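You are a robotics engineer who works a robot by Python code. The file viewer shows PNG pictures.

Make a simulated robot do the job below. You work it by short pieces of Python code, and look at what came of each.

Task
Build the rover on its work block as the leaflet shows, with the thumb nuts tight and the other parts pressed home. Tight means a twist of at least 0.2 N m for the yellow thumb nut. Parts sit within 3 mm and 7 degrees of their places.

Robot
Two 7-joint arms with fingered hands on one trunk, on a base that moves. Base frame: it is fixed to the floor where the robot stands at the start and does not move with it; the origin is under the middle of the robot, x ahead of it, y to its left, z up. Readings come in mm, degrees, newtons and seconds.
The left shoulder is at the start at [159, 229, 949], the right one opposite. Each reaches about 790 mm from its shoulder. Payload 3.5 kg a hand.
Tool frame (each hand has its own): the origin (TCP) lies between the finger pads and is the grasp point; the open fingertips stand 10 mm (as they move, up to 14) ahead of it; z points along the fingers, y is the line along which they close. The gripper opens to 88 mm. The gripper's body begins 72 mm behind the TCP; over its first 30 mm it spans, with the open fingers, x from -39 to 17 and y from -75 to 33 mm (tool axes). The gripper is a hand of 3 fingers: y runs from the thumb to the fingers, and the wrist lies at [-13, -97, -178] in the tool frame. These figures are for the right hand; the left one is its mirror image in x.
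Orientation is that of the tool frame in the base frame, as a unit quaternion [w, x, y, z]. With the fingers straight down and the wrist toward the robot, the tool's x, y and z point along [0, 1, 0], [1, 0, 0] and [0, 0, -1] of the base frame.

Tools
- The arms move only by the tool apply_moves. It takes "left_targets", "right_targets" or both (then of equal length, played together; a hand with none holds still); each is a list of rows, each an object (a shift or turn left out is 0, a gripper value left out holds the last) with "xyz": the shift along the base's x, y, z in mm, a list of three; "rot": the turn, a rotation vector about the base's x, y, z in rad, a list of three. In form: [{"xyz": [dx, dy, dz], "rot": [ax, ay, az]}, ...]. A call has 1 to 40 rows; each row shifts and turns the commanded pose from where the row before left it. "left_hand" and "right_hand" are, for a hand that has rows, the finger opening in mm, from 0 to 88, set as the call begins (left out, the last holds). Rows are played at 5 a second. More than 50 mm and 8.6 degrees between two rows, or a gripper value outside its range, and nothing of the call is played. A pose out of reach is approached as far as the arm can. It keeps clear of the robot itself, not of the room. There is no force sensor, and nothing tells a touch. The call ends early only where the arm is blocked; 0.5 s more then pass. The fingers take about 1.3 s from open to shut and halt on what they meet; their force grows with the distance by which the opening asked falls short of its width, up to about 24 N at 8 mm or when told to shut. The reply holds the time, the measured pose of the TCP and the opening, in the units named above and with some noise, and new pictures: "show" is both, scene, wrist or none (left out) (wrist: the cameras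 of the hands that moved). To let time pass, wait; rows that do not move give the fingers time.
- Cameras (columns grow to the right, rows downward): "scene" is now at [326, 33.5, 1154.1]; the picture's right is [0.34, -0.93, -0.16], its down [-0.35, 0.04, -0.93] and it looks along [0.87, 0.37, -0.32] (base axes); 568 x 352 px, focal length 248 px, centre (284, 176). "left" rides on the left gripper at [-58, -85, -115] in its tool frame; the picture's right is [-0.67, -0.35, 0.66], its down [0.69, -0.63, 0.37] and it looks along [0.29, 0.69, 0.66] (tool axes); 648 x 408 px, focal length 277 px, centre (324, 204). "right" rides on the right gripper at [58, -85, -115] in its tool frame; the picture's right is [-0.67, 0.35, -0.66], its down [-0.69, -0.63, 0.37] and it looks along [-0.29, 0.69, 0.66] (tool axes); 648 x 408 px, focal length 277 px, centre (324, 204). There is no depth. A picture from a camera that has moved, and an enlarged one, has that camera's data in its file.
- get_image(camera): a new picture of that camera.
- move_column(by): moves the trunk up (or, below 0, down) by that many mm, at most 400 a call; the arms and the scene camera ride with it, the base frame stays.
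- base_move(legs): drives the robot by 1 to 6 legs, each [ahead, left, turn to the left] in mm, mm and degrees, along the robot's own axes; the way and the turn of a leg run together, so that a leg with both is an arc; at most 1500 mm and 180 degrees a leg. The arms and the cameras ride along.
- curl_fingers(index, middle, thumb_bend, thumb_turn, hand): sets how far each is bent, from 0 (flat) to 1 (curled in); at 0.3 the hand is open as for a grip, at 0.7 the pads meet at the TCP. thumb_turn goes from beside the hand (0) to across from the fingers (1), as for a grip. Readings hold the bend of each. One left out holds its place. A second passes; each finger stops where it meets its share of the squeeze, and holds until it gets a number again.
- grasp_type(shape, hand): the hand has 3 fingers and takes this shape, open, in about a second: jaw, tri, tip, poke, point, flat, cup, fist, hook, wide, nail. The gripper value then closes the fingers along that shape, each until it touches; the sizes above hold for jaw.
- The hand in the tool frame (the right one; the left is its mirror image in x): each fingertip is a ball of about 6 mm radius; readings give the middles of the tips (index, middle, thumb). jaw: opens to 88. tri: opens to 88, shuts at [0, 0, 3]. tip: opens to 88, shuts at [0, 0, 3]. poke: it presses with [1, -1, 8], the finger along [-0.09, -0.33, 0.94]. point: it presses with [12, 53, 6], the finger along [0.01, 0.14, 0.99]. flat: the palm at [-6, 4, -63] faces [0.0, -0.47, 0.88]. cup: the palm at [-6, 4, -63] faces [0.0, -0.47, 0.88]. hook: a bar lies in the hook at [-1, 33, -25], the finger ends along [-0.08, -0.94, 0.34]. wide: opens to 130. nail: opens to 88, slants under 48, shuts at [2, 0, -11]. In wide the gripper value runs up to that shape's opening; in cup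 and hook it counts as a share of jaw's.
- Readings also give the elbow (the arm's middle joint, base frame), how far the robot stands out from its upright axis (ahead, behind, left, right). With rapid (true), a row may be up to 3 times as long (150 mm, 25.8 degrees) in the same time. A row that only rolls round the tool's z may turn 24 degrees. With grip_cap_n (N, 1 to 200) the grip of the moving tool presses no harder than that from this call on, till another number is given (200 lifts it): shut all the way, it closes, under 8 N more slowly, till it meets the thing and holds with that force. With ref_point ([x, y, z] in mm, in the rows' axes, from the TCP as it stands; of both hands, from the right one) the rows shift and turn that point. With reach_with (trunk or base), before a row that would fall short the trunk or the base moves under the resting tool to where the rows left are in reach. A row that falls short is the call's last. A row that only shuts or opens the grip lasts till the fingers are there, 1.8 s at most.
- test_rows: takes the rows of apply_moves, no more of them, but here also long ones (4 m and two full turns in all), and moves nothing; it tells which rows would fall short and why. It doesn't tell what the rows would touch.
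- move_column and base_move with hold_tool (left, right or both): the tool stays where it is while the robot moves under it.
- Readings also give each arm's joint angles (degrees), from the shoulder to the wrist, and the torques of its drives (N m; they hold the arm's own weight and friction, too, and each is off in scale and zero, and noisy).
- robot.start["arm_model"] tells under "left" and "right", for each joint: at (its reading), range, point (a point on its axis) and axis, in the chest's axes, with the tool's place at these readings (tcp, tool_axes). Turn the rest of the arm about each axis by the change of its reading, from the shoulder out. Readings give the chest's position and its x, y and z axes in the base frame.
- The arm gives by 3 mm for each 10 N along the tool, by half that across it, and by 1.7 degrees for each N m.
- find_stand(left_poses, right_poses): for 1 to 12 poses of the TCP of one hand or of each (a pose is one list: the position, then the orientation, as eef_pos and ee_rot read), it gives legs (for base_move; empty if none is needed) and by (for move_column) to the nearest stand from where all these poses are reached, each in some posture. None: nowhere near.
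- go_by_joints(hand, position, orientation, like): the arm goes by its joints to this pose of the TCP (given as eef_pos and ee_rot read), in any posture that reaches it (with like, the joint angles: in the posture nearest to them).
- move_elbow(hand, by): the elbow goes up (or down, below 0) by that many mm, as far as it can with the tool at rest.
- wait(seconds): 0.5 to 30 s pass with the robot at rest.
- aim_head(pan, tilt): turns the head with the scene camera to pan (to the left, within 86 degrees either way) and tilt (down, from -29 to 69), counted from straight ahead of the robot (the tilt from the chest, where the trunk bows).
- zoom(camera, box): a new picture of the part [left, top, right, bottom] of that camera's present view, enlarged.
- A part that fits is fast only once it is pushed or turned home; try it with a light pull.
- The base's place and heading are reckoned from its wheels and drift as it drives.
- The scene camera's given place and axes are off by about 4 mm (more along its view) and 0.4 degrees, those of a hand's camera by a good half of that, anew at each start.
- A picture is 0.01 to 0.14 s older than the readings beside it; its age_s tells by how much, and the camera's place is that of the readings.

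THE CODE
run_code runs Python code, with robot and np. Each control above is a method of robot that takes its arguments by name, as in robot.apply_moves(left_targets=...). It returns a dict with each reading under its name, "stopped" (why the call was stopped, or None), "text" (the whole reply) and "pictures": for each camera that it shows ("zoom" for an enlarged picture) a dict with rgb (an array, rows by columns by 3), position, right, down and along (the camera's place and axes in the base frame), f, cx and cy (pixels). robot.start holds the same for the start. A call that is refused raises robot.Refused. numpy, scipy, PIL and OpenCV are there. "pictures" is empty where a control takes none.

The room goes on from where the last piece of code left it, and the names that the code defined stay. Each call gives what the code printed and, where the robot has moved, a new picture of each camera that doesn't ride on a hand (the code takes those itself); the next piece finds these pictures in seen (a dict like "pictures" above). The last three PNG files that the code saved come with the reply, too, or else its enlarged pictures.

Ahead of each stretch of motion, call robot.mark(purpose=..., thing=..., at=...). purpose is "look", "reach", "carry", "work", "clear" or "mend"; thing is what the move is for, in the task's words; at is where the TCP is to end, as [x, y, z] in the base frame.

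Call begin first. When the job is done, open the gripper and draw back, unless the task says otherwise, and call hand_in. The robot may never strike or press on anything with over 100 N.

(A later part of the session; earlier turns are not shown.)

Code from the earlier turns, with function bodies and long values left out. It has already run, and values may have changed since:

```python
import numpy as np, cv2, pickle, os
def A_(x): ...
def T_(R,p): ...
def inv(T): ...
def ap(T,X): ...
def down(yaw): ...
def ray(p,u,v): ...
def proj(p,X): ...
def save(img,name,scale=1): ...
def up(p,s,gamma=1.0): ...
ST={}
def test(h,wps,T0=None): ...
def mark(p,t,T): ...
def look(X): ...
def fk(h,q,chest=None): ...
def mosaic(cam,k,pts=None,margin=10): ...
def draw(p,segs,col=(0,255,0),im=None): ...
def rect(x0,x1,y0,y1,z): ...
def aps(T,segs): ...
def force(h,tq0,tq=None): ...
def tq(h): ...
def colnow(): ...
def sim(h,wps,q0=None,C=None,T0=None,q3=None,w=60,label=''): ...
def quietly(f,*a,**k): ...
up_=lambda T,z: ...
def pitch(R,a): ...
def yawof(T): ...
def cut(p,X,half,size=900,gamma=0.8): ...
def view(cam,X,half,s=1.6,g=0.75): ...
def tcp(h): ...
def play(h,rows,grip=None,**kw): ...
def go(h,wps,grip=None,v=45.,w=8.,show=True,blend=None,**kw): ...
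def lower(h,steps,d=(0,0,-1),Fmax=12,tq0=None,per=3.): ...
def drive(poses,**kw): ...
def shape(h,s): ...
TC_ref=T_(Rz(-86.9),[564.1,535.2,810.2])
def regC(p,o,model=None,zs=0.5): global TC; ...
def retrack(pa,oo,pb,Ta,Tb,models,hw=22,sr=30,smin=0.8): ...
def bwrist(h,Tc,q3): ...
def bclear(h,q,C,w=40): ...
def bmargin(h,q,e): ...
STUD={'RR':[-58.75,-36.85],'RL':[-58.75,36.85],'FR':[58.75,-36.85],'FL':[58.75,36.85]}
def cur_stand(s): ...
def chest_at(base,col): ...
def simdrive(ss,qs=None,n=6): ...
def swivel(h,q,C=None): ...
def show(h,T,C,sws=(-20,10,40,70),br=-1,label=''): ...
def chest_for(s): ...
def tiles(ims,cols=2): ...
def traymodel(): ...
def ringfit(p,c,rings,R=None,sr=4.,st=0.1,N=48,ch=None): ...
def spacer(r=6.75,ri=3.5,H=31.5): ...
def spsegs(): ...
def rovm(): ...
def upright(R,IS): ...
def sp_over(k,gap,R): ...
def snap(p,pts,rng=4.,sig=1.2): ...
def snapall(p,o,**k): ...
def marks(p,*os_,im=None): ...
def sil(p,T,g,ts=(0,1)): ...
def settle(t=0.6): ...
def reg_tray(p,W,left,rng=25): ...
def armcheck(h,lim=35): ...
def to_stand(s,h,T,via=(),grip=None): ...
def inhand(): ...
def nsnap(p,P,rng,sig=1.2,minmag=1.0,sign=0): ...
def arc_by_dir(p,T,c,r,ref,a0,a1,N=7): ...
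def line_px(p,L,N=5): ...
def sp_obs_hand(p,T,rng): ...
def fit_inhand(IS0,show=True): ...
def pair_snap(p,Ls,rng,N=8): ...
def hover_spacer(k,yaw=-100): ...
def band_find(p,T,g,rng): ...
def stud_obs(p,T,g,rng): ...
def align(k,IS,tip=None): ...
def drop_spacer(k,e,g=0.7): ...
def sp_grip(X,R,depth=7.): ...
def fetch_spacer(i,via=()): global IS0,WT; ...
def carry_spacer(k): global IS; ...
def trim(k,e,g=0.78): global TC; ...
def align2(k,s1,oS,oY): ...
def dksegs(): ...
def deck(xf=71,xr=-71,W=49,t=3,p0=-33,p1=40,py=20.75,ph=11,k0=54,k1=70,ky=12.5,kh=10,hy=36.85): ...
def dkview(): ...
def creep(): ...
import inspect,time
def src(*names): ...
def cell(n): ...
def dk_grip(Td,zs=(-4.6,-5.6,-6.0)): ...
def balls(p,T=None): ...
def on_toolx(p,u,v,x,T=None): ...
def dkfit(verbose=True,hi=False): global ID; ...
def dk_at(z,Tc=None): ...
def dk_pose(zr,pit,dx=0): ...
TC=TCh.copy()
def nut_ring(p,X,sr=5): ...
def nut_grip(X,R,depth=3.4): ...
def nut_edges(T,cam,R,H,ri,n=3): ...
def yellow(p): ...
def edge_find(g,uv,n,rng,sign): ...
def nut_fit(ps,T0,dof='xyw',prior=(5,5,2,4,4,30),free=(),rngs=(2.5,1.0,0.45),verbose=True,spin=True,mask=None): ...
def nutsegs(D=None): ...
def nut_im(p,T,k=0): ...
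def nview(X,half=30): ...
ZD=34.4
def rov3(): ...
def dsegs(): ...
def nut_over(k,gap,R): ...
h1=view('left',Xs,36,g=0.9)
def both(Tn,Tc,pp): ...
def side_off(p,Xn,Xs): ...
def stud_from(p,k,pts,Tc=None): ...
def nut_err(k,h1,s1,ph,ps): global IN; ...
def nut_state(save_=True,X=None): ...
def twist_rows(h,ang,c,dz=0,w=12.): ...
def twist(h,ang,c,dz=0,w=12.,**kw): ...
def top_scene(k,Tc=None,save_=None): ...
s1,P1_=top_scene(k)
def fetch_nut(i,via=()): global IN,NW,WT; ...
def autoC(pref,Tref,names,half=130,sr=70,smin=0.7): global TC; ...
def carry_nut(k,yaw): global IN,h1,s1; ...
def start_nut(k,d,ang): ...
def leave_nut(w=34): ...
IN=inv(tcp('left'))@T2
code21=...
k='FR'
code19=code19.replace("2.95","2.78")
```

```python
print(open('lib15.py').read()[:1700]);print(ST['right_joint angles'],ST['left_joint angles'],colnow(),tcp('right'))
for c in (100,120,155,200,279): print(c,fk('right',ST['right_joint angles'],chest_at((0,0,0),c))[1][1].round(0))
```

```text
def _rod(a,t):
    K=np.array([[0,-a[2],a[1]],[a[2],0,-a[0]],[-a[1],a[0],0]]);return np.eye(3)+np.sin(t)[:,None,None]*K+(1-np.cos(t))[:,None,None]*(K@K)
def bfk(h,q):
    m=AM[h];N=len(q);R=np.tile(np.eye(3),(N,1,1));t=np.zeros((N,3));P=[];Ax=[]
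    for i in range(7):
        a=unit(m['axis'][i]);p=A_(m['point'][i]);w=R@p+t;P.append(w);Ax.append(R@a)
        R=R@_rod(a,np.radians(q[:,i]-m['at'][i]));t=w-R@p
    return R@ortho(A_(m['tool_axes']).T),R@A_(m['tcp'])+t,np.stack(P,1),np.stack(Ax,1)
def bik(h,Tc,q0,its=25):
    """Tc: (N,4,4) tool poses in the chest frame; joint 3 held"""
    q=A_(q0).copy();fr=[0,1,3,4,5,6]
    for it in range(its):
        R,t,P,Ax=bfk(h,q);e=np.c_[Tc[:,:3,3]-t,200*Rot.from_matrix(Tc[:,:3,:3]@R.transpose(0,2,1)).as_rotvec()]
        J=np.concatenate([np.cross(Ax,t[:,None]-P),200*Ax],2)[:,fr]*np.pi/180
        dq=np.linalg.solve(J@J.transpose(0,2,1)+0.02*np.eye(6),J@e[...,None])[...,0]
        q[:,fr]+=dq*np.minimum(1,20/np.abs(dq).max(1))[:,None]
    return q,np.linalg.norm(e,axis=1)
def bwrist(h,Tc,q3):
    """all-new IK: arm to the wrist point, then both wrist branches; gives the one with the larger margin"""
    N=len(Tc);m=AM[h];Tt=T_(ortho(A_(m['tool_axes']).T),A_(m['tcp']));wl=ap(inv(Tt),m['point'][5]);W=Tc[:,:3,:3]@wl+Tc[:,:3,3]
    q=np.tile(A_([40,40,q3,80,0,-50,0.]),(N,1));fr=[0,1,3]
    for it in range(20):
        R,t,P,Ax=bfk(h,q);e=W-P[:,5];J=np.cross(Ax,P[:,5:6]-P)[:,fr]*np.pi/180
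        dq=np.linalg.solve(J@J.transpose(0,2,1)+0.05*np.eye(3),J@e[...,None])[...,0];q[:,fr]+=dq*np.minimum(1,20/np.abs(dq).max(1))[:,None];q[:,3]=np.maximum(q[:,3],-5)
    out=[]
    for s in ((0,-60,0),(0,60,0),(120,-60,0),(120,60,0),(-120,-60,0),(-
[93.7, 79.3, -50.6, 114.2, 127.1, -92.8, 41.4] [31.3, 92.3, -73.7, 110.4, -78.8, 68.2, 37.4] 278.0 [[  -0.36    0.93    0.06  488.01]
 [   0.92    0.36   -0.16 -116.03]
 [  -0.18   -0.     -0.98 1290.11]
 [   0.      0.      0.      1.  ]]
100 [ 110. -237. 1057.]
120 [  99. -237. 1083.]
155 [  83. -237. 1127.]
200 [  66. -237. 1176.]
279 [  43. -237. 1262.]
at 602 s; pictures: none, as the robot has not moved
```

```python
def evalbr(h,stands,T,q3,br):
    C=A_([chest_at(s[:3],s[3]) for s in stands]);Tc=np.linalg.inv(C)@T;best=[np.full(len(C),-99.),np.zeros((len(C),7))]
    for q,e in bwrist(h,Tc,q3):
        m=np.where(q[:,5]*br>0,bmargin(h,q,e),-99);k=m>best[0];best[0]=np.where(k,m,best[0]);best[1][k]=q[k]
    dl,dw,X=bclear(h,best[1],C);return best[0],dl,best[1],X
ST_=[]
for col,gap in ((150,150),(150,200),(150,270),(200,200),(200,260),(278,240),(278,290)):
    for y in (380,430,480,530,580):
        for hd in (-30,-20,-10,0,10,20): ST_.append((436-0.0575*y-gap,y,hd,col))
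ST_=A_(ST_);t0=time.time()
mL=np.full(len(ST_),99.);dL=mL.copy()*9;q6=mL.copy();q4=mL.copy()
for k_,yws in (('RL',(-90,-190)),('RR',(-100,-200)),('FL',(-100,-170)),('FR',(-100,-170))):
    for yw in yws:
        m,dl,q,X=evalbr('left',ST_,T_(down(yw),ap(TC_ref,STUD[k_]+[46])),-60,1);mL=np.minimum(mL,m);dL=np.minimum(dL,dl);q6=np.minimum(q6,np.abs(q[:,5]));q4=np.minimum(q4,q[:,3])
res=[]
for yw in (15,40,60):
  for pt in (-20,-40):
    for q3 in (-20,-50):
        T=T_(pitch(down(yw),pt),ap(TC_ref,[10,-28,43]));m,dl,q,X=evalbr('right',ST_,T,q3,-1);res.append((yw,pt,q3,m,dl,q))
sc=A_([np.minimum(r_[3],r_[4]/2) for r_ in res]);bi=sc.argmax(0);tot=np.minimum(np.minimum(mL,q6-5),sc.max(0))
for i in np.argsort(-tot)[:22]:
    r_=res[bi[i]];print(ST_[i].round(0),'L m%.0f leaf%.0f q6 %.0f q4 %.0f'%(mL[i],dL[i],q6[i],q4[i]),'R',r_[:3],'m%.0f leaf%.0f'%(r_[3][i],r_[4][i]),r_[5][i].round(0))
print(time.time()-t0)
```

```text
[113. 580. -30. 278.] L m26 leaf58 q6 39 q4 46 R (40, -40, -50) m29 leaf63 [ 26.   6. -50.  77.  86. -22. -56.]
[166. 530. -20. 278.] L m26 leaf58 q6 44 q4 61 R (40, -40, -50) m34 leaf63 [ 12.  11. -50.  94.  42. -18. -20.]
[116. 530. -20. 278.] L m24 leaf58 q6 48 q4 37 R (40, -40, -50) m31 leaf63 [ 21.   8. -50.  84.  50. -15. -24.]
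[168. 480. -20. 278.] L m24 leaf58 q6 40 q4 71 R (40, -40, -50) m25 leaf63 [  8.   2. -50.  91.  35. -20. -21.]
[118. 480. -20. 278.] L m27 leaf58 q6 45 q4 52 R (40, -40, -50) m23 leaf63 [ 19.   0. -50.  80.  39. -16. -19.]
[163. 580. -20. 278.] L m23 leaf58 q6 48 q4 46 R (40, -20, -50) m40 leaf76 [ 21.  17. -50. 101.  40. -49.  10.]
[116. 530. -30. 278.] L m27 leaf58 q6 35 q4 60 R (40, -40, -50) m22 leaf63 [ 23.  -1. -50.  75.  73. -21. -50.]
[148. 480. -10. 200.] L m21 leaf58 q6 55 q4 69 R (40, -40, -50) m31 leaf63 [ 16.  12. -50. 113.   8. -38.  26.]
[151. 430. -10. 200.] L m21 leaf58 q6 52 q4 77 R (40, -40, -50) m24 leaf63 [ 12.   1. -50. 107.   5. -38.  18.]
[154. 380. -10. 200.] L m22 leaf58 q6 50 q4 83 R (60, -20, -50) m20 leaf40 [ 34.  -3. -50.  97.  42. -67.  14.]
[146. 530. -10. 200.] L m19 leaf58 q6 57 q4 58 R (15, -40, -50) m28 leaf110 [  4.   5. -50. 116. -27. -49.  52.]
[133. 580. -10. 150.] L m18 leaf58 q6 62 q4 54 R (60, -20, -20) m22 leaf40 [ 26.   9. -20. 122.  74. -96.   4.]
[143. 580. -20. 200.] L m18 leaf58 q6 51 q4 64 R (40, -40, -50) m32 leaf63 [ 24.  24. -50. 112.  31. -29.  13.]
[143. 580. -10. 200.] L m17 leaf58 q6 61 q4 41 R (40, -40, -50) m24 leaf63 [ 21.  35. -50. 120.   8. -29.  39.]
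[171. 430. -10. 278.] L m17 leaf58 q6 51 q4 64 R (40, -40, -50) m23 leaf63 [  5.   0. -50.  92.   1. -19.  10.]
[124. 380. -10. 278.] L m17 leaf58 q6 56 q4 51 R (60, -20, -50) m18 leaf40 [ 33.  -5. -50.  73.  46. -45.  -5.]
[174. 380. -10. 278.] L m20 leaf58 q6 49 q4 71 R (60, -20, -50) m17 leaf40 [ 22.  -6. -50.  85.  39. -52.  -3.]
[168. 480. -30. 278.] L m18 leaf58 q6 25 q4 84 R (40, -40, -50) m17 leaf63 [  9.  -6. -50.  84.  56. -26. -44.]
[171. 430. -20. 278.] L m24 leaf58 q6 36 q4 79 R (60, -20, -50) m17 leaf40 [ 24.  -6. -50.  83.  52. -55. -15.]
[136. 530. -10. 150.] L m17 leaf58 q6 59 q4 67 R (60, -20, -50) m24 leaf40 [ 47.  32. -50. 120.  61. -63.  26.]
[214. 380.   0. 200.] L m17 leaf58 q6 56 q4 88 R (60, -20, -50) m24 leaf40 [ 19.   1. -50. 115.  31. -75.  21.]
[166. 530. -30. 278.] L m16 leaf58 q6 31 q4 76 R (40, -40, -50) m25 leaf63 [ 14.   2. -50.  87.  64. -25. -43.]
5.976114273071289
at 602 s; pictures: none, as the robot has not moved
```

```python
S2=cur_stand((160,520,-20));print(S2)
via=leave_nut(32);T0_=tcp('left');Tw=T_(down(-140),ap(TC,[-40,55,115]))
go('left',via+[Tw],v=35)
simdrive([S2]);show('left',Tw,chest_for(S2),sws=(20,45),br=1)
mark('reach','yellow thumb nut',Tw)
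r=drive([S2],hold_tool='left');print(tcp('left')[:3,3],ST['left_joint angles'],swivel('left',A_(ST['left_joint angles'])),ST['head pan, tilt'])
```

```text
(153.6126534309553, 545.6150751922743, -21.142819084341916)
width 32.2 tips [[-5.7, 20.5, 2.6], [9.0, 22.2, 3.1], [0.1, -23.2, 1.6]] pos [519.5, 496.6, 856.6] None
left at [612.3 594.2 924.7] e [ 2.2 -1.2  0.5] [ 0.1 -0.   0. ] w 32.6 q [ 34.  99. -70.  88. -70.  90.  16.] elb [ 469.  687. 1280.] t 606.0
left leaf/wall/table [156. 307. 175.] tcp path [[609.0, 594.0], [592.0, 763.0], [571.0, 931.0]] z 926.0
right leaf/wall/table [257. 527. 540.] tcp path [[483.0, -114.0], [486.0, 52.0], [485.0, 217.0]] z 1292.0
gaps [241, 241, 241, 241, 242, 244, 246]
 sw 20 [ 74.  62. -92.  91. -68.  70.  64.] m 53(j4) [168. 304. 173.] elb [ 559.  864. 1235.]
 sw 45 [  95.   57. -125.   90.  -36.   57.   49.] m 22(j3) [168. 304. 173.] elb [ 572.  814. 1302.]
t 612.7 base [155.0, 548.9, -20.5] chest [142.0, 553.0, 1243.4] trunk [-319.0, 136.0] stopped None []
took 6.7000000000000455 stands out [521.0, 249.0, 519.0, 536.0]
[611.5  595.94 925.02] [59.5, 61.0, -70.6, 91.4, -85.4, 81.7, 67.8] 4.671506863177209 [55.0, 50.6]
at 613 s; pictures: scene
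```

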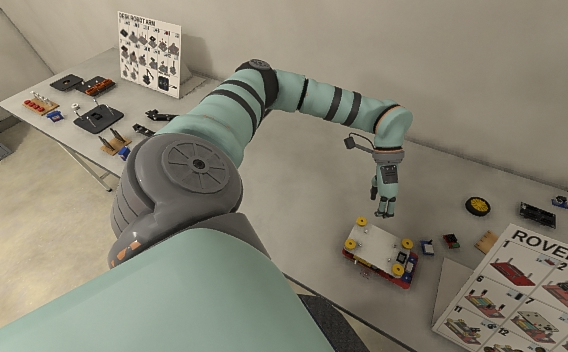

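```python
look(ap(TC,[0,0,40]));settle();print(ST['head pan, tilt'])
p=view('scene',ap(TC,[15,0,25]),135);save(draw(p,aps(TC,dsegs())),'a.png');pS2=p
hq=up(mosaic('left',3,ap(TC,rect(-80,100,-55,55,40)),margin=10),0.8,0.9);save(draw(hq,aps(TC,dsegs())),'b.png')
```

```text
[22.9, 57.3]
at 614 s; pictures: scene, a.png, b.png
```

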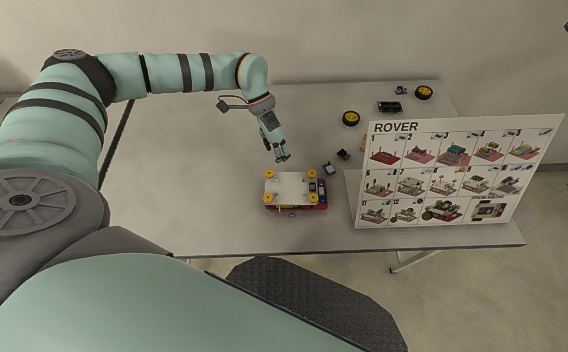

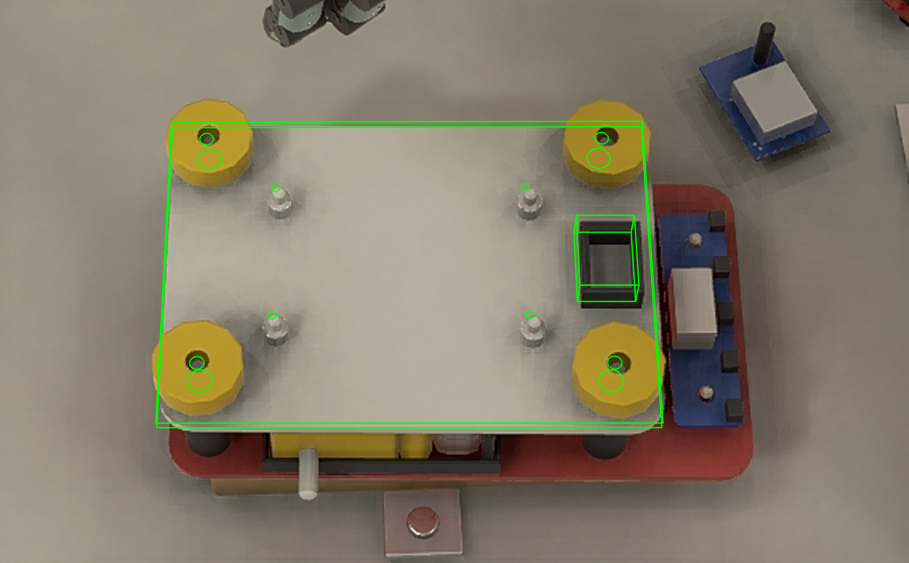

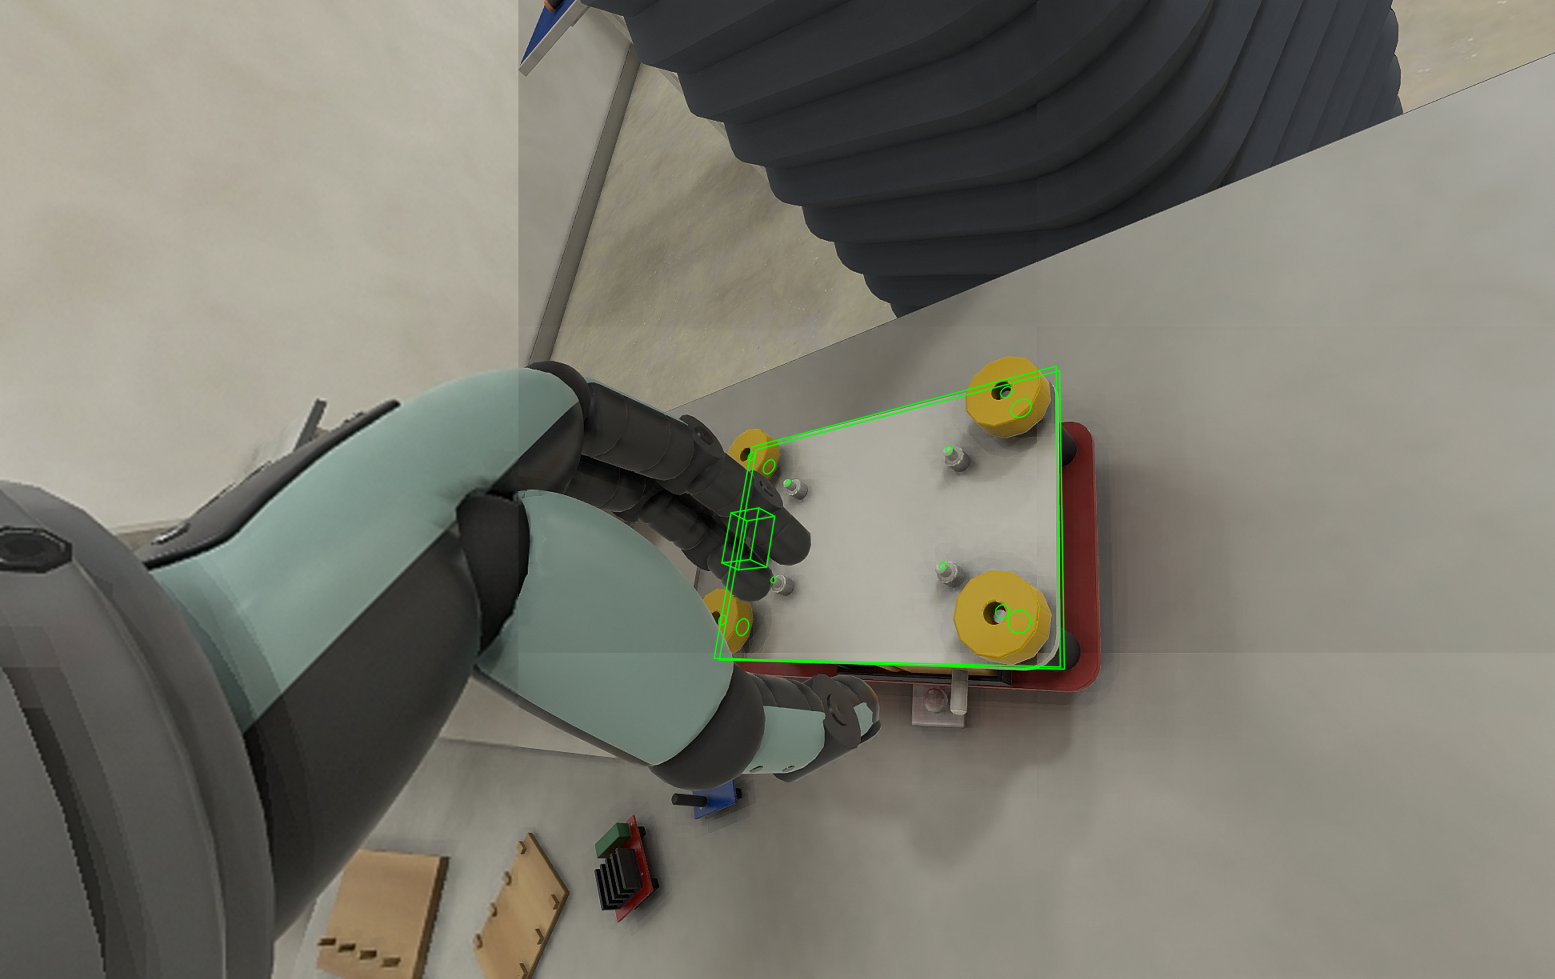

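```python
oq={'dprL':(279,191),'dprR':(274,319),'dpfL':(529,190),'dpfR':(533,319),'pL':(695,239),'pR':(706,392),'dkrL':(577,221),'dkfL':(641,221),'dkfR':(644,292),'dkrR':(581,292)}
regC(pS2,oq,rov3());REF2=(pS2,TC.copy());CN2=list(oq)
NH={k:cut(mosaic('scene',6,[ap(TC,STUD[k]+[48])],margin=14),ap(TC,STUD[k]+[47]),17,450,0.9) for k in STUD}
for k in STUD:
    X=ap(TC,STUD[k]+[50]);c,sc=ringfit(NH[k],X,[(3.3,0,1)],sr=4);o_,d_=ray(NH[k],*proj(NH[k],c));t_=((X-o_)[:2]@d_[:2])/(d_[:2]@d_[:2]);print(k,((o_+d_*t_)[2]-TC[2,3]).round(2),round(sc,1))
save(tiles([NH[k]['rgb'] for k in ('RL','FL','RR','FR')]),'a.png')
Rr=pitch(down(35),-30);PKr=A_([1,-1,8.])
def r_press(x,y,z=0): 
    c=ap(TC,[x,y,ZD+6+z]);return T_(Rr,c-Rr@A_([1.5,1,2.3]))
Tr=r_press(8,-26);Wr=[T_(pitch(down(30),-20),[440,420,1200]),T_(Rr,Tr[:3,3]+A_([-45,-20,110])),up_(Tr,14)]
q=sim('right',Wr+[Tr],w=10);test('right',Wr+[Tr])
```

```text
C [556.43 551.85 809.7 ] [ -0.01  -0.01 -88.66] sd [0.69 0.81 0.49 0.1  0.1  0.21] 
 rms 0.57 [('s0.dkrL', 0.92), ('s0.dpfL', 0.82), ('s0.dkfL', 0.81)] cam dev [0.03]
RR 49.3 7.8
RL 49.74 7.8
FR 50.43 7.7
FL 50.64 7.4
 q [ 83.  61. -51. 148.  82. -77.  85.] err 0 margin -4(j4) leaf/wall/table [217. 557. 440.] elbow [ 263.   54. 1292.]
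 q [ 15.  15. -51. 124.  27. -61.  27.] err 0 margin -4(j4) leaf/wall/table [132. 544. 195.] elbow [153. 235. 955.]
 q [ 14.   8. -51. 100.  23. -38.  11.] err 0 margin 31(j4) leaf/wall/table [ 81. 498.  99.] elbow [159. 270. 949.]
 q [ 14.   8. -51.  97.  23. -35.   9.] err 0 margin 31(j2) leaf/wall/table [ 75. 498.  85.] elbow [156. 273. 948.]
right hand would fall short: row 1, 2, 3, 4 (row 1: joint 4 at its end (1 is at the shoulder); short by 30.0 mm and 3.0 degrees; another posture of the arm reaches the last pose; with reach_with the robot looks for a place from which the rows are in reach)
right fingertips at the last pose, as now bent (base frame): [[563.0, 570.0, 874.0], [572.0, 559.0, 873.0], [495.0, 516.0, 825.0]]
at 614 s; pictures: scene, a.png
```

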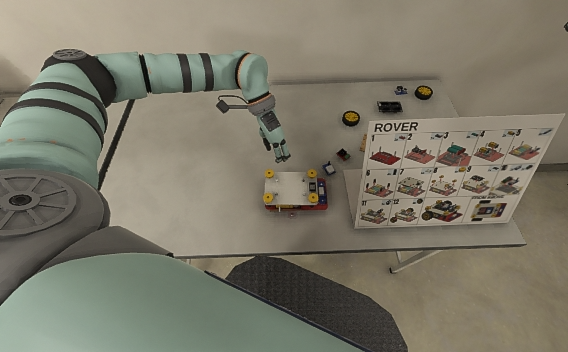

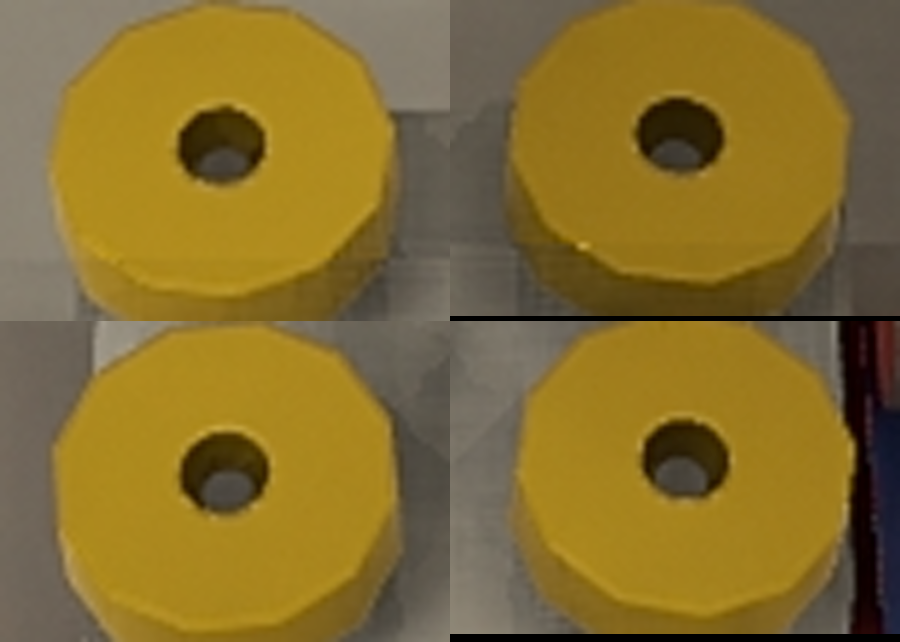

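```python
print(tcp('right')[:3,3],yawof(tcp('right'))-90)
for W1 in (T_(pitch(down(20),-22),[555,410,1170]),T_(pitch(down(25),-25),[530,450,1110])):
    Wr=[W1,T_(Rr,Tr[:3,3]+A_([-30,-25,100])),up_(Tr,14)]
    q=sim('right',Wr+[Tr],w=10);test('right',Wr+[Tr])
```

```text
[ 489.46  218.04 1290.51] 24.54302573514974
 q [ 73.  45. -51. 128.  69. -84.  80.] err 0 margin 16(j4) leaf/wall/table [128. 477. 396.] elbow [ 310.   89. 1215.]
 q [ 18.  16. -51. 121.  28. -57.  26.] err 0 margin 13(j4) leaf/wall/table [ 92. 488. 185.] elbow [164. 226. 960.]
 q [ 14.   8. -51. 100.  23. -38.  11.] err 0 margin 31(j2) leaf/wall/table [ 81. 498.  99.] elbow [159. 270. 949.]
 q [ 14.   8. -51.  97.  23. -35.   9.] err 0 margin 31(j2) leaf/wall/table [ 75. 498.  85.] elbow [156. 273. 948.]
every row is in reach
right fingertips at the last pose, as now bent (base frame): [[563.0, 570.0, 874.0], [572.0, 559.0, 873.0], [495.0, 516.0, 825.0]]
 q [ 57.  35. -51. 133.  54. -86.  74.] err 0 margin 9(j4) leaf/wall/table [107. 501. 326.] elbow [ 301.  118. 1122.]
 q [ 18.  16. -51. 121.  28. -57.  26.] err 0 margin 13(j4) leaf/wall/table [105. 510. 185.] elbow [164. 226. 960.]
 q [ 14.   8. -51. 100.  23. -38.  11.] err 0 margin 31(j2) leaf/wall/table [ 81. 498.  99.] elbow [159. 270. 949.]
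 q [ 14.   8. -51.  97.  23. -35.   9.] err 0 margin 31(j2) leaf/wall/table [ 75. 498.  85.] elbow [156. 273. 948.]
every row is in reach
right fingertips at the last pose, as now bent (base frame): [[563.0, 570.0, 874.0], [572.0, 559.0, 873.0], [495.0, 516.0, 825.0]]
at 614 s; pictures: scene
```

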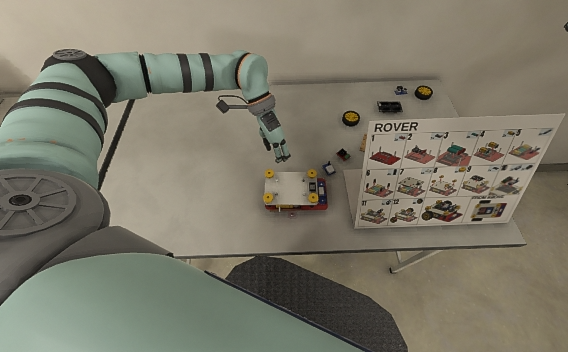

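```python
Rr=pitch(down(22),-28);Tr=r_press(10,-24)
mark('reach','deck',Tr);shape('right','poke')
Wr=[T_(pitch(down(22),-22),[555,410,1170]),T_(Rr,Tr[:3,3]+A_([-25,-20,110])),(up_(Tr,32),22)]
q=sim('right',Wr,w=10);t=test('right',Wr+[Tr])
if 'every row' in t['text']:
    go('right',Wr,v=45);armcheck('right');settle()
    save(view('scene',ap(TC,[15,-30,50]),150),'a.png');save(up(mosaic('right',2),1.1,0.9),'b.png');save(up(mosaic('left',2),1.1,0.9),'c.png')
```

```text
poke [[1.1, 5.6, 3.2], [-7.3, -2.4, -36.6], [8.8, 0.9, -31.0]]
 q [ 73.  46. -51. 128.  69. -81.  76.] err 0 margin 16(j4) leaf/wall/table [128. 477. 408.] elbow [ 307.   86. 1217.]
 q [ 12.   6. -51. 122.  13. -70.  37.] err 0 margin 13(j4) leaf/wall/table [ 93. 486. 197.] elbow [152. 285. 946.]
 q [  9.   2. -51. 104.   3. -50.  30.] err 0 margin 25(j2) leaf/wall/table [105. 496. 119.] elbow [144. 308. 943.]
every row is in reach
right fingertips at the last pose, as now bent (base frame): [[538.0, 542.0, 850.0], [515.0, 524.0, 883.0], [515.0, 542.0, 879.0]]
right at [531.5 539.2 883.3] e [ 0.2  0.1 -1. ] [-0.1  0.   0.1] w 0.2 q [ 48.  20. -86. 106.  -1. -66.  97.] elb [ 294.  192. 1042.] t 620.3
 sw -26 clear [108. 477. 109.]
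at 620 s; pictures: scene, a.png, b.png, c.png
```

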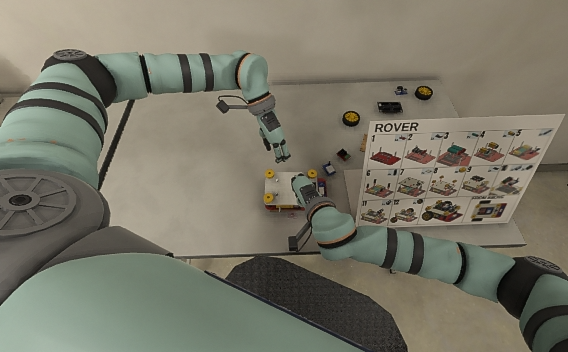

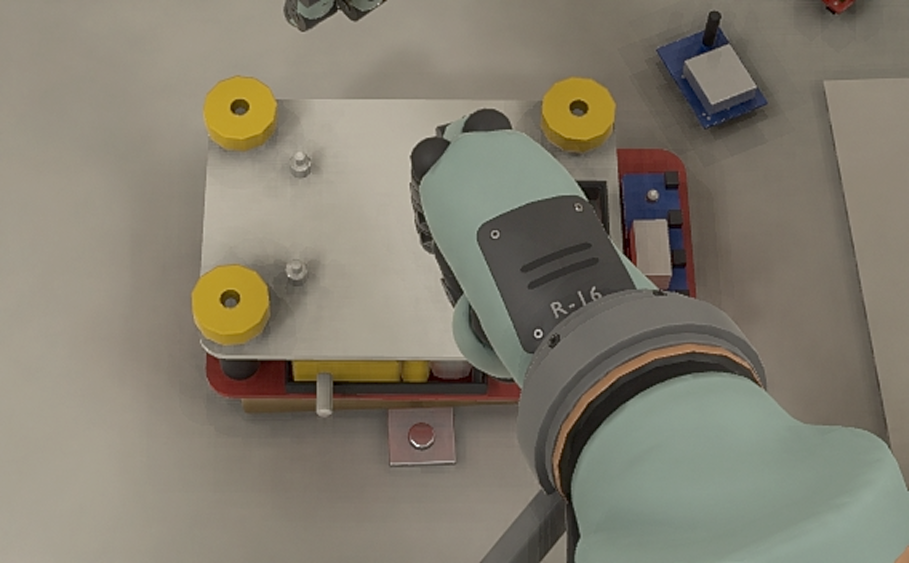

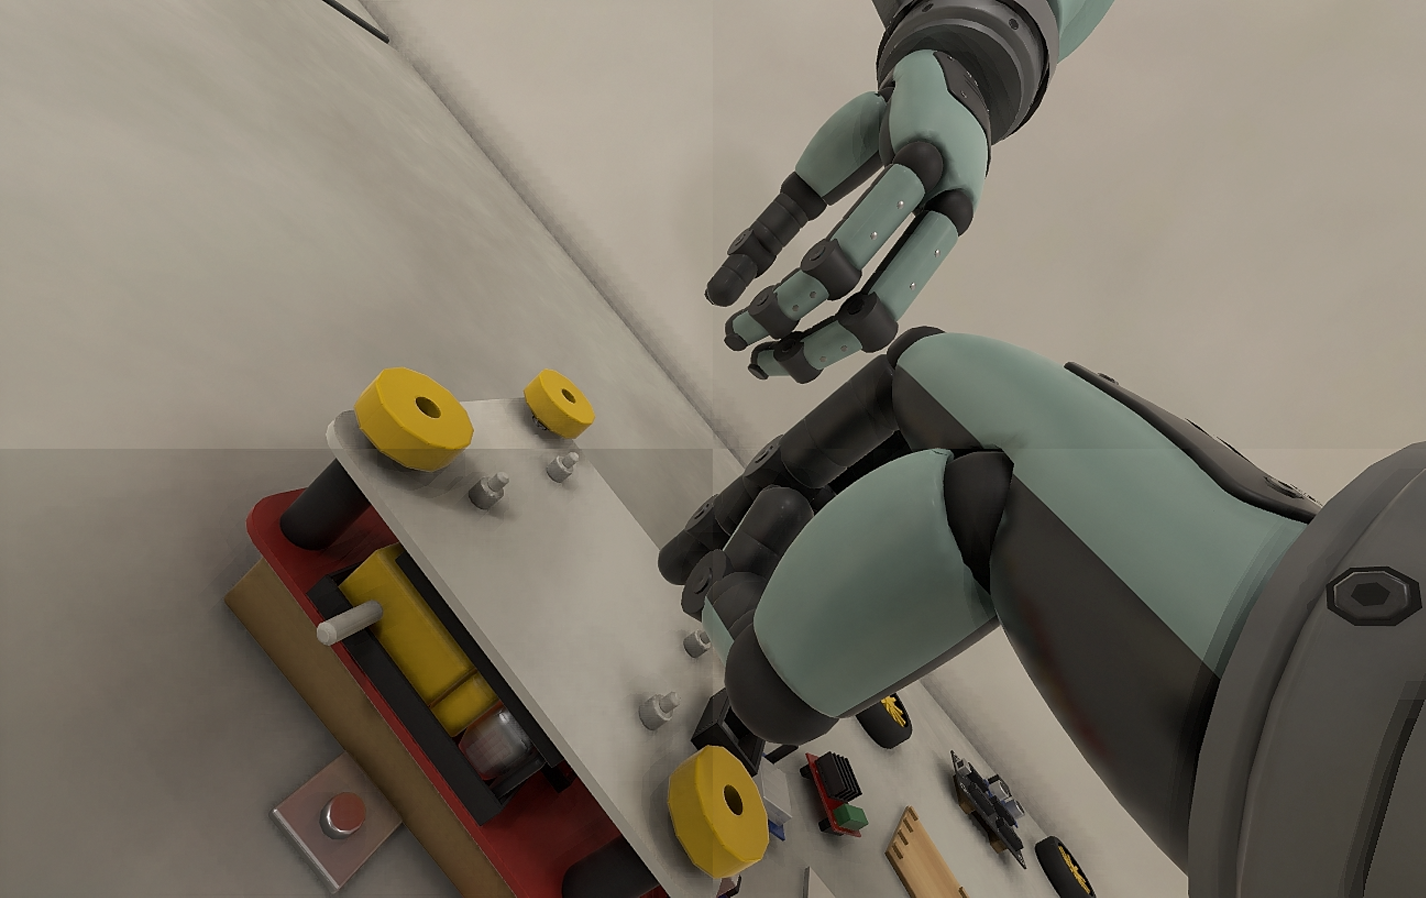

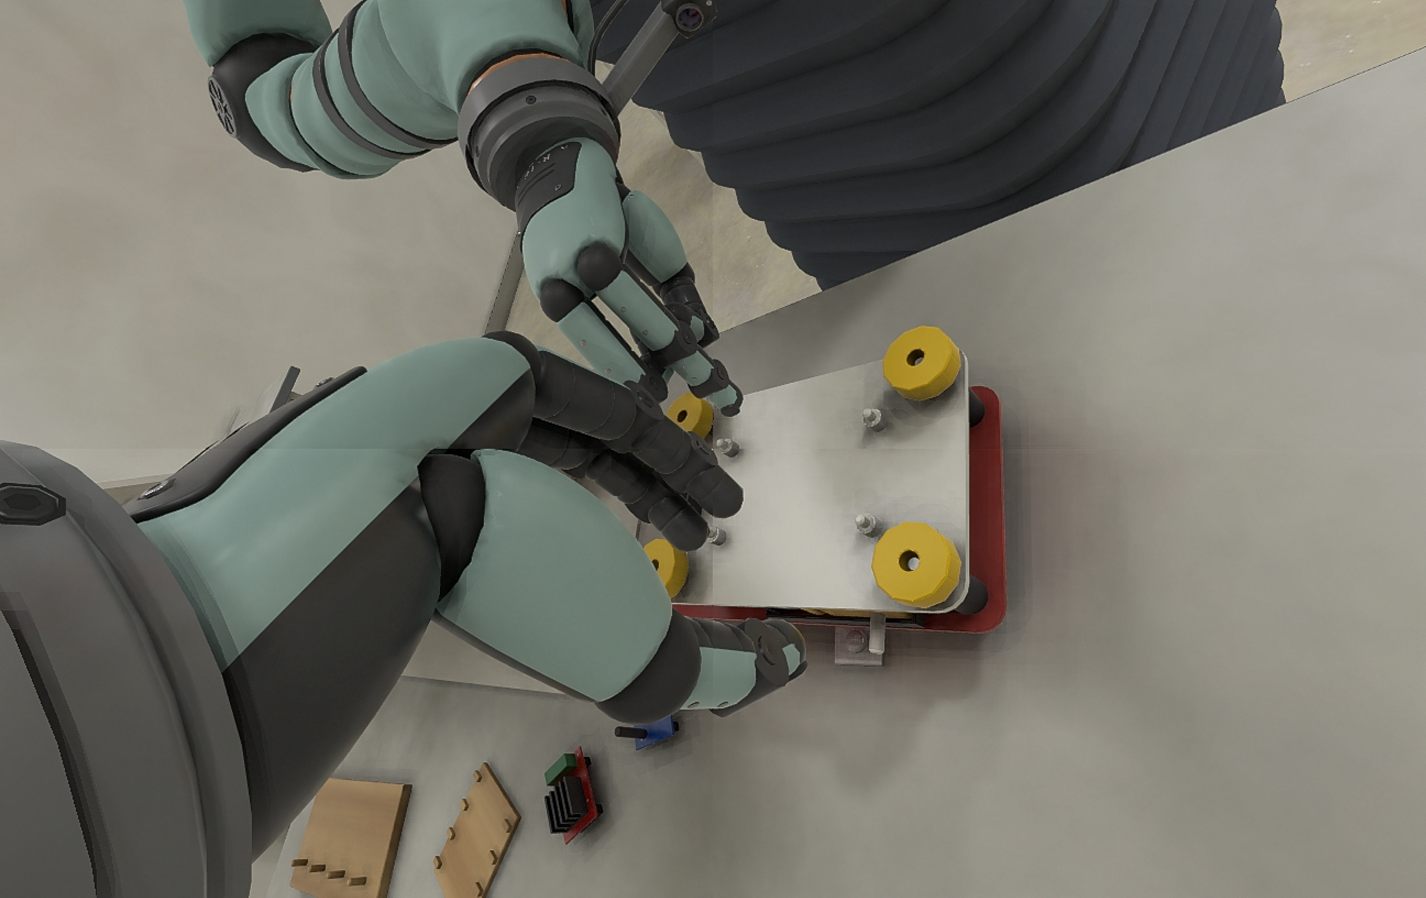

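```python
def r_press(x,y,z=0): 
    c=ap(TC,[x,y,ZD+6+z]);return T_(Rr,c-Rr@A_([1.1,5.6,3.2]))
Tr=r_press(10,-24);mark('work','deck',Tr)
go('right',[(up_(Tr,12),10),(up_(Tr,3.5),5)],blend=0);tqr=tq('right')
lower('right',[4,2,2,2,1.5],Fmax=8.5,tq0=tqr,per=2);settle();print(ST['right_fingertips'])
rv_=up(mosaic('right',4,[ap(TC,STUD[k]+[42]) for k in STUD],margin=40),1,0.8)
save(tiles([cut(rv_,ap(TC,STUD[k]+[42]),22,600,1.0)['rgb'] for k in ('RL','FL','RR','FR')]),'a.png')
```

```text
right at [527.1 537.9 853.8] e [ 0.1 -0.3  0.1] [0.  0.  0.1] w 0.2 q [ 46.  19. -88. 101.  -7. -62.  98.] elb [ 283.  195. 1030.] t 621.9
 cmd 4.0 lag 1.0 F [-0.6 -0.3 -0.8] w 0.2
 cmd 6.0 lag 2.6 F [-0.2 -1.  -2.6] w 0.2
 cmd 8.0 lag 3.5 F [ 3.2  2.6 -8.8] w 0.2
[[1.7, 1.7, 3.1], [-8.1, -2.8, -40.7], [4.8, -2.7, -35.2]]
at 624 s; pictures: scene, a.png
```

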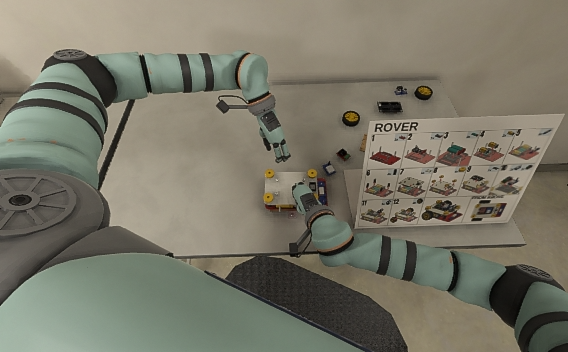

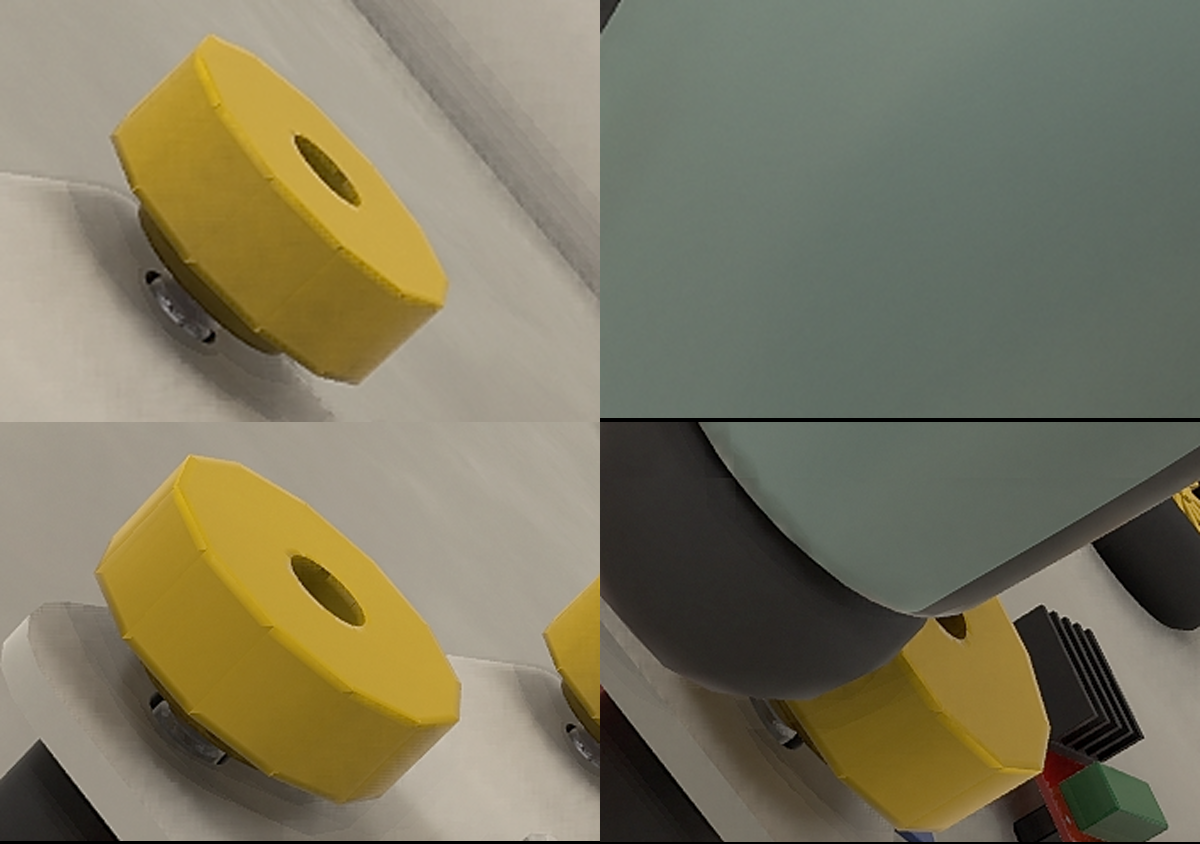

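```python
RV0=rv_
def regS(names=('dprL','dprR','dpfL','pL','dkrL','dkfL','pR')):
    global TC
    pref,Tref=REF2;p=view('scene',ap(Tref,[15,0,25]),135);M=rov3();o={n:proj(pref,ap(Tref,M[n])) for n in names}
    oo=retrack(pref,{'C':o},p,{'C':Tref},{'C':Tref},{'C':M},hw=16,sr=30,smin=0.8)['C'];T0=TC.copy();TC=Tref.copy();quietly(regC,p,oo,M);D=inv(Tref)@TC;print(len(oo),'pts; chassis vs ref',D[:2,3].round(2),round(yawof(D),2));return p
regS()
k='RL';Rs=pitch(down(-140),-15);mark('reach','yellow thumb nut',ap(TC,STUD[k]+[56]));shape('left','poke')
BALL=A_([-1.3,2.2,3.1])
def stir_pose(c,a,z,r=8.3): return T_(Rs,A_([c[0]+r*np.cos(np.radians(a)),c[1]+r*np.sin(np.radians(a)),z])-Rs@BALL)
cN=ap(TC,STUD[k]+[50.1]);Th=stir_pose(cN,-100,cN[2]+6+9)
t=test('left',[up_(Th,25),Th])
if 'every row' in t['text']:
    go('left',[up_(Th,22),(Th,10)],v=30,blend=0);settle();print(ST['left_fingertips'])
    p=view('left',cN,40,g=0.9);save(draw(p,aps(T_(np.eye(3),cN),nutsegs())+balls(p)[:1]),'a.png');save(view('scene',cN,60,g=0.9),'b.png')
```

```text
7 pts; chassis vs ref [-0.07  0.09] -0.04
poke [[-1.1, 1.0, 2.5], [6.8, -3.0, -37.8], [-10.2, 1.3, -31.0]]
every row is in reach
left fingertips at the last pose, as now bent (base frame): [[589.0, 604.0, 875.0], [607.0, 607.0, 912.0], [592.0, 617.0, 907.0]]
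left at [593.7 604.2 877.2] e [-0.4  1.6 -0.1] [0.1 0.1 0.1] w 0.0 q [ 51.  56. -69.  79. -75.  86.  49.] elb [ 532.  880. 1145.] t 626.9
[[-2.1, -0.5, 2.7], [7.7, -3.6, -40.5], [-4.6, -3.0, -34.0]]
at 627 s; pictures: scene, a.png, b.png
```

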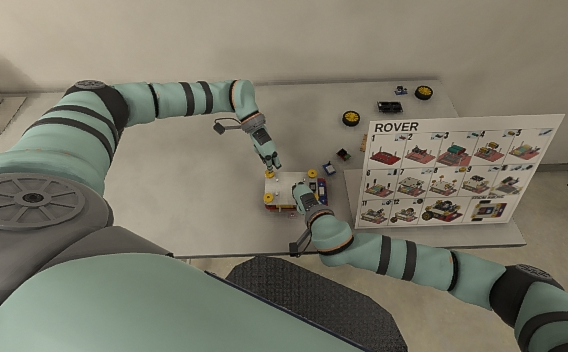

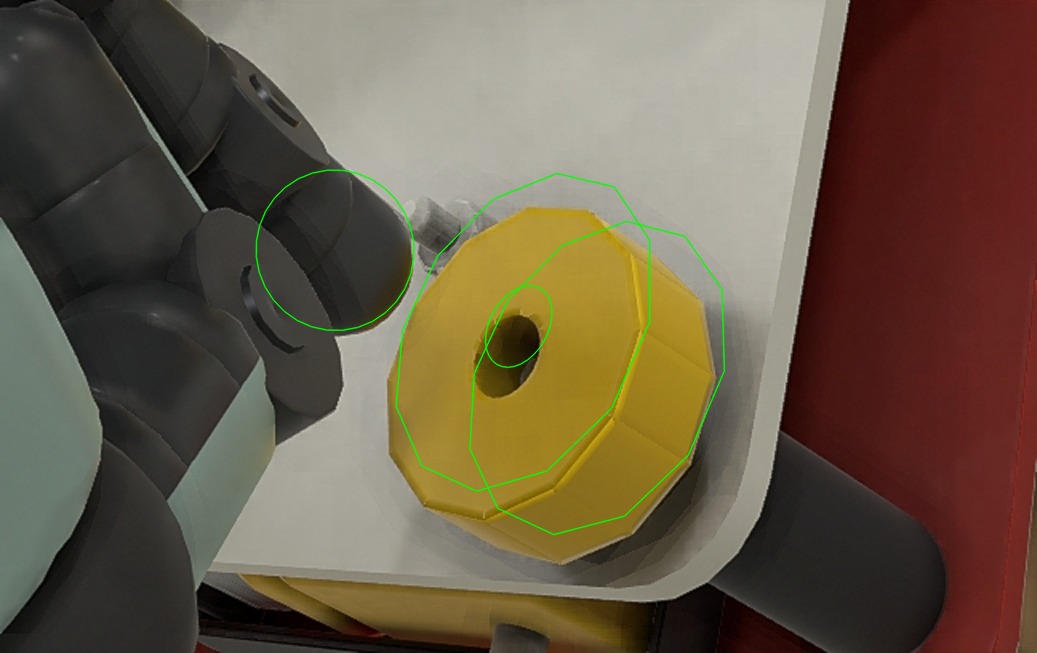

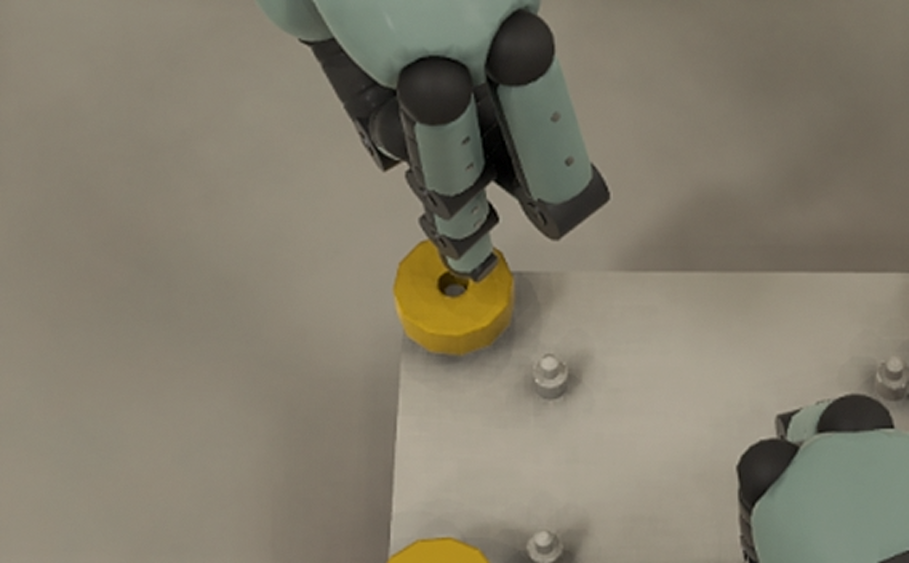

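```python
c0,s_=nut_ring(p,cN,5);Tn=nut_fit(p,T_(np.eye(3),c0),'xyzw',prior=(5,5,1.2,4,4,30));print(Tn[:3,3]-cN)
pr=view('right',cN+A_([0,0,5]),35,g=0.8);Tl=tcp('left')
Tn2=nut_fit(pr,Tn,'yz',prior=(5,5,5,4,4,30),spin=False,rngs=(3,1.2,.5));print(Tn2[:3,3]-Tn[:3,3])
save(draw(pr,aps(Tn,nutsegs())+balls(pr)[:1]),'a.png')
```

```text
nut [593.69 609.25 858.  ] tilt [0. 0.] yaw 8.0 {} fit 46/51
[ 1.67 -2.26 -1.74]
nut [593.21 612.7  854.8 ] tilt [0. 0.] yaw 8.0 {} fit 21/34
[-0.49  3.46 -3.21]
at 627 s; pictures: a.png
```

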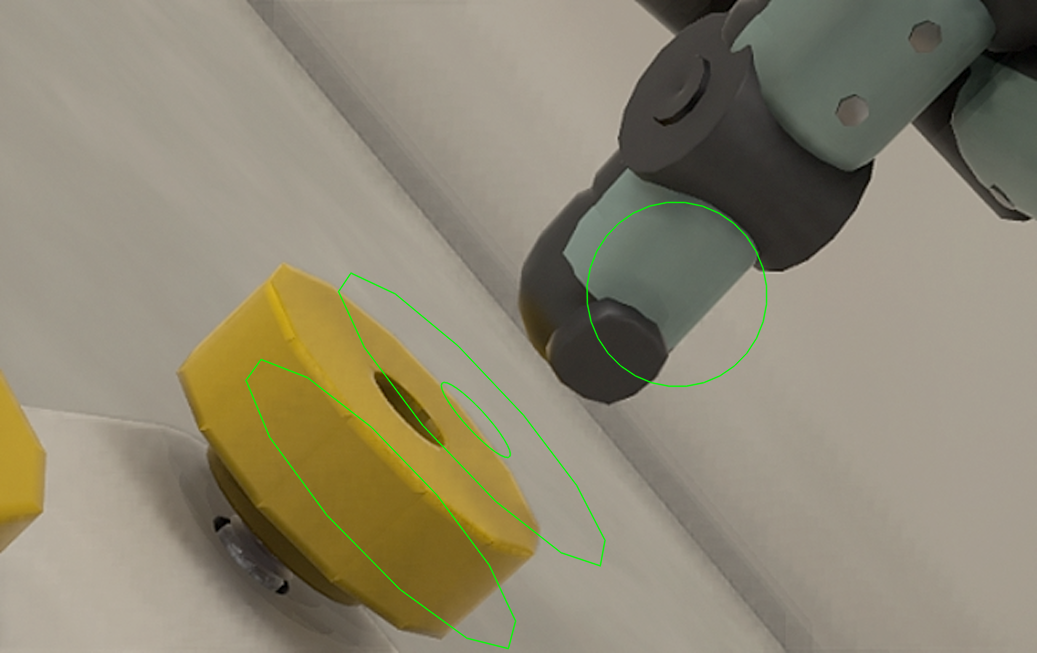

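```python
cN=Tn[:3,3].copy();Rs=pitch(down(-140),-30);BALL=A_([-1.8,0.,2.7])
go('left',[(stir_pose(cN,-100,cN[2]+6+6),4),(stir_pose(cN,-100,cN[2]+6+2.5),3)],w=5,blend=0);tq0=tq('left');mark('work','yellow thumb nut',tcp('left'))
lower('left',[3,1.2,1.2,1.2],Fmax=2.8,tq0=tq0,per=1.5);settle();print(ST['left_fingertips'])
def side(k,half=26): return view('right',ap(TC,STUD[k]+[43]),half,g=0.8)
pr0=side(k);p0=view('left',cN,40,g=0.9);Ta=nut_fit(p0,Tn,'xyw',spin=False)
def stir(c,a0,ang,dz,st=30.,r=8.3):
    T=tcp('left');z=ap(T,BALL)[2];n=int(round(abs(ang)/st));P=[stir_pose(c,a0+ang*i/n,z+dz*i/n,r)[:3,3] for i in range(1,n+1)];P=[T[:3,3]]+P
    return play('left',[{'xyz':[float(x) for x in b-a]} for a,b in zip(P[:-1],P[1:])])
stir(cN,-100,-360,-1.0);print('F',force('left',tq0),ST['left_fingertips'],ST['t']);settle()
pr1=side(k);p1=view('left',cN,40,g=0.9);Tb=nut_fit(p1,Ta,'xyw')
save(tiles([pr0['rgb'],pr1['rgb']],1),'a.png');save(tiles([p0['rgb'],p1['rgb']],1),'b.png');regS();
```

```text
left at [594.4 600.6 868.8] e [ 0.7 -0.1  0.2] [-0.2 -0.3  0. ] w 0.0 q [ 49.  49. -69.  62. -69. 102.  29.] elb [ 531.  852. 1119.] t 628.5
 cmd 3.0 lag 0.2 F [-0.5  0.1 -0.5] w 0.0
 cmd 4.2 lag 1.0 F [-0.8  0.  -1.3] w 0.0
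 cmd 5.4 lag 1.5 F [-0.6 -0.5 -3.3] w 0.0
[[-2.0, 0.1, 2.8], [7.7, -3.6, -40.5], [-4.6, -3.0, -34.0]]
nut [594.57 613.25 858.  ] tilt [0. 0.] yaw 12.7 {} fit 25/42
F [-4.23 -2.32 -9.16] [[-2.2, -1.9, 1.3], [7.7, -3.6, -40.5], [-4.6, -3.0, -34.0]] 633.7
nut [596.26 616.19 858.  ] tilt [0. 0.] yaw 8.6 {} fit 16/25
6 pts; chassis vs ref [-0.39  1.55] -0.85
at 634 s; pictures: scene, a.png, b.png
```

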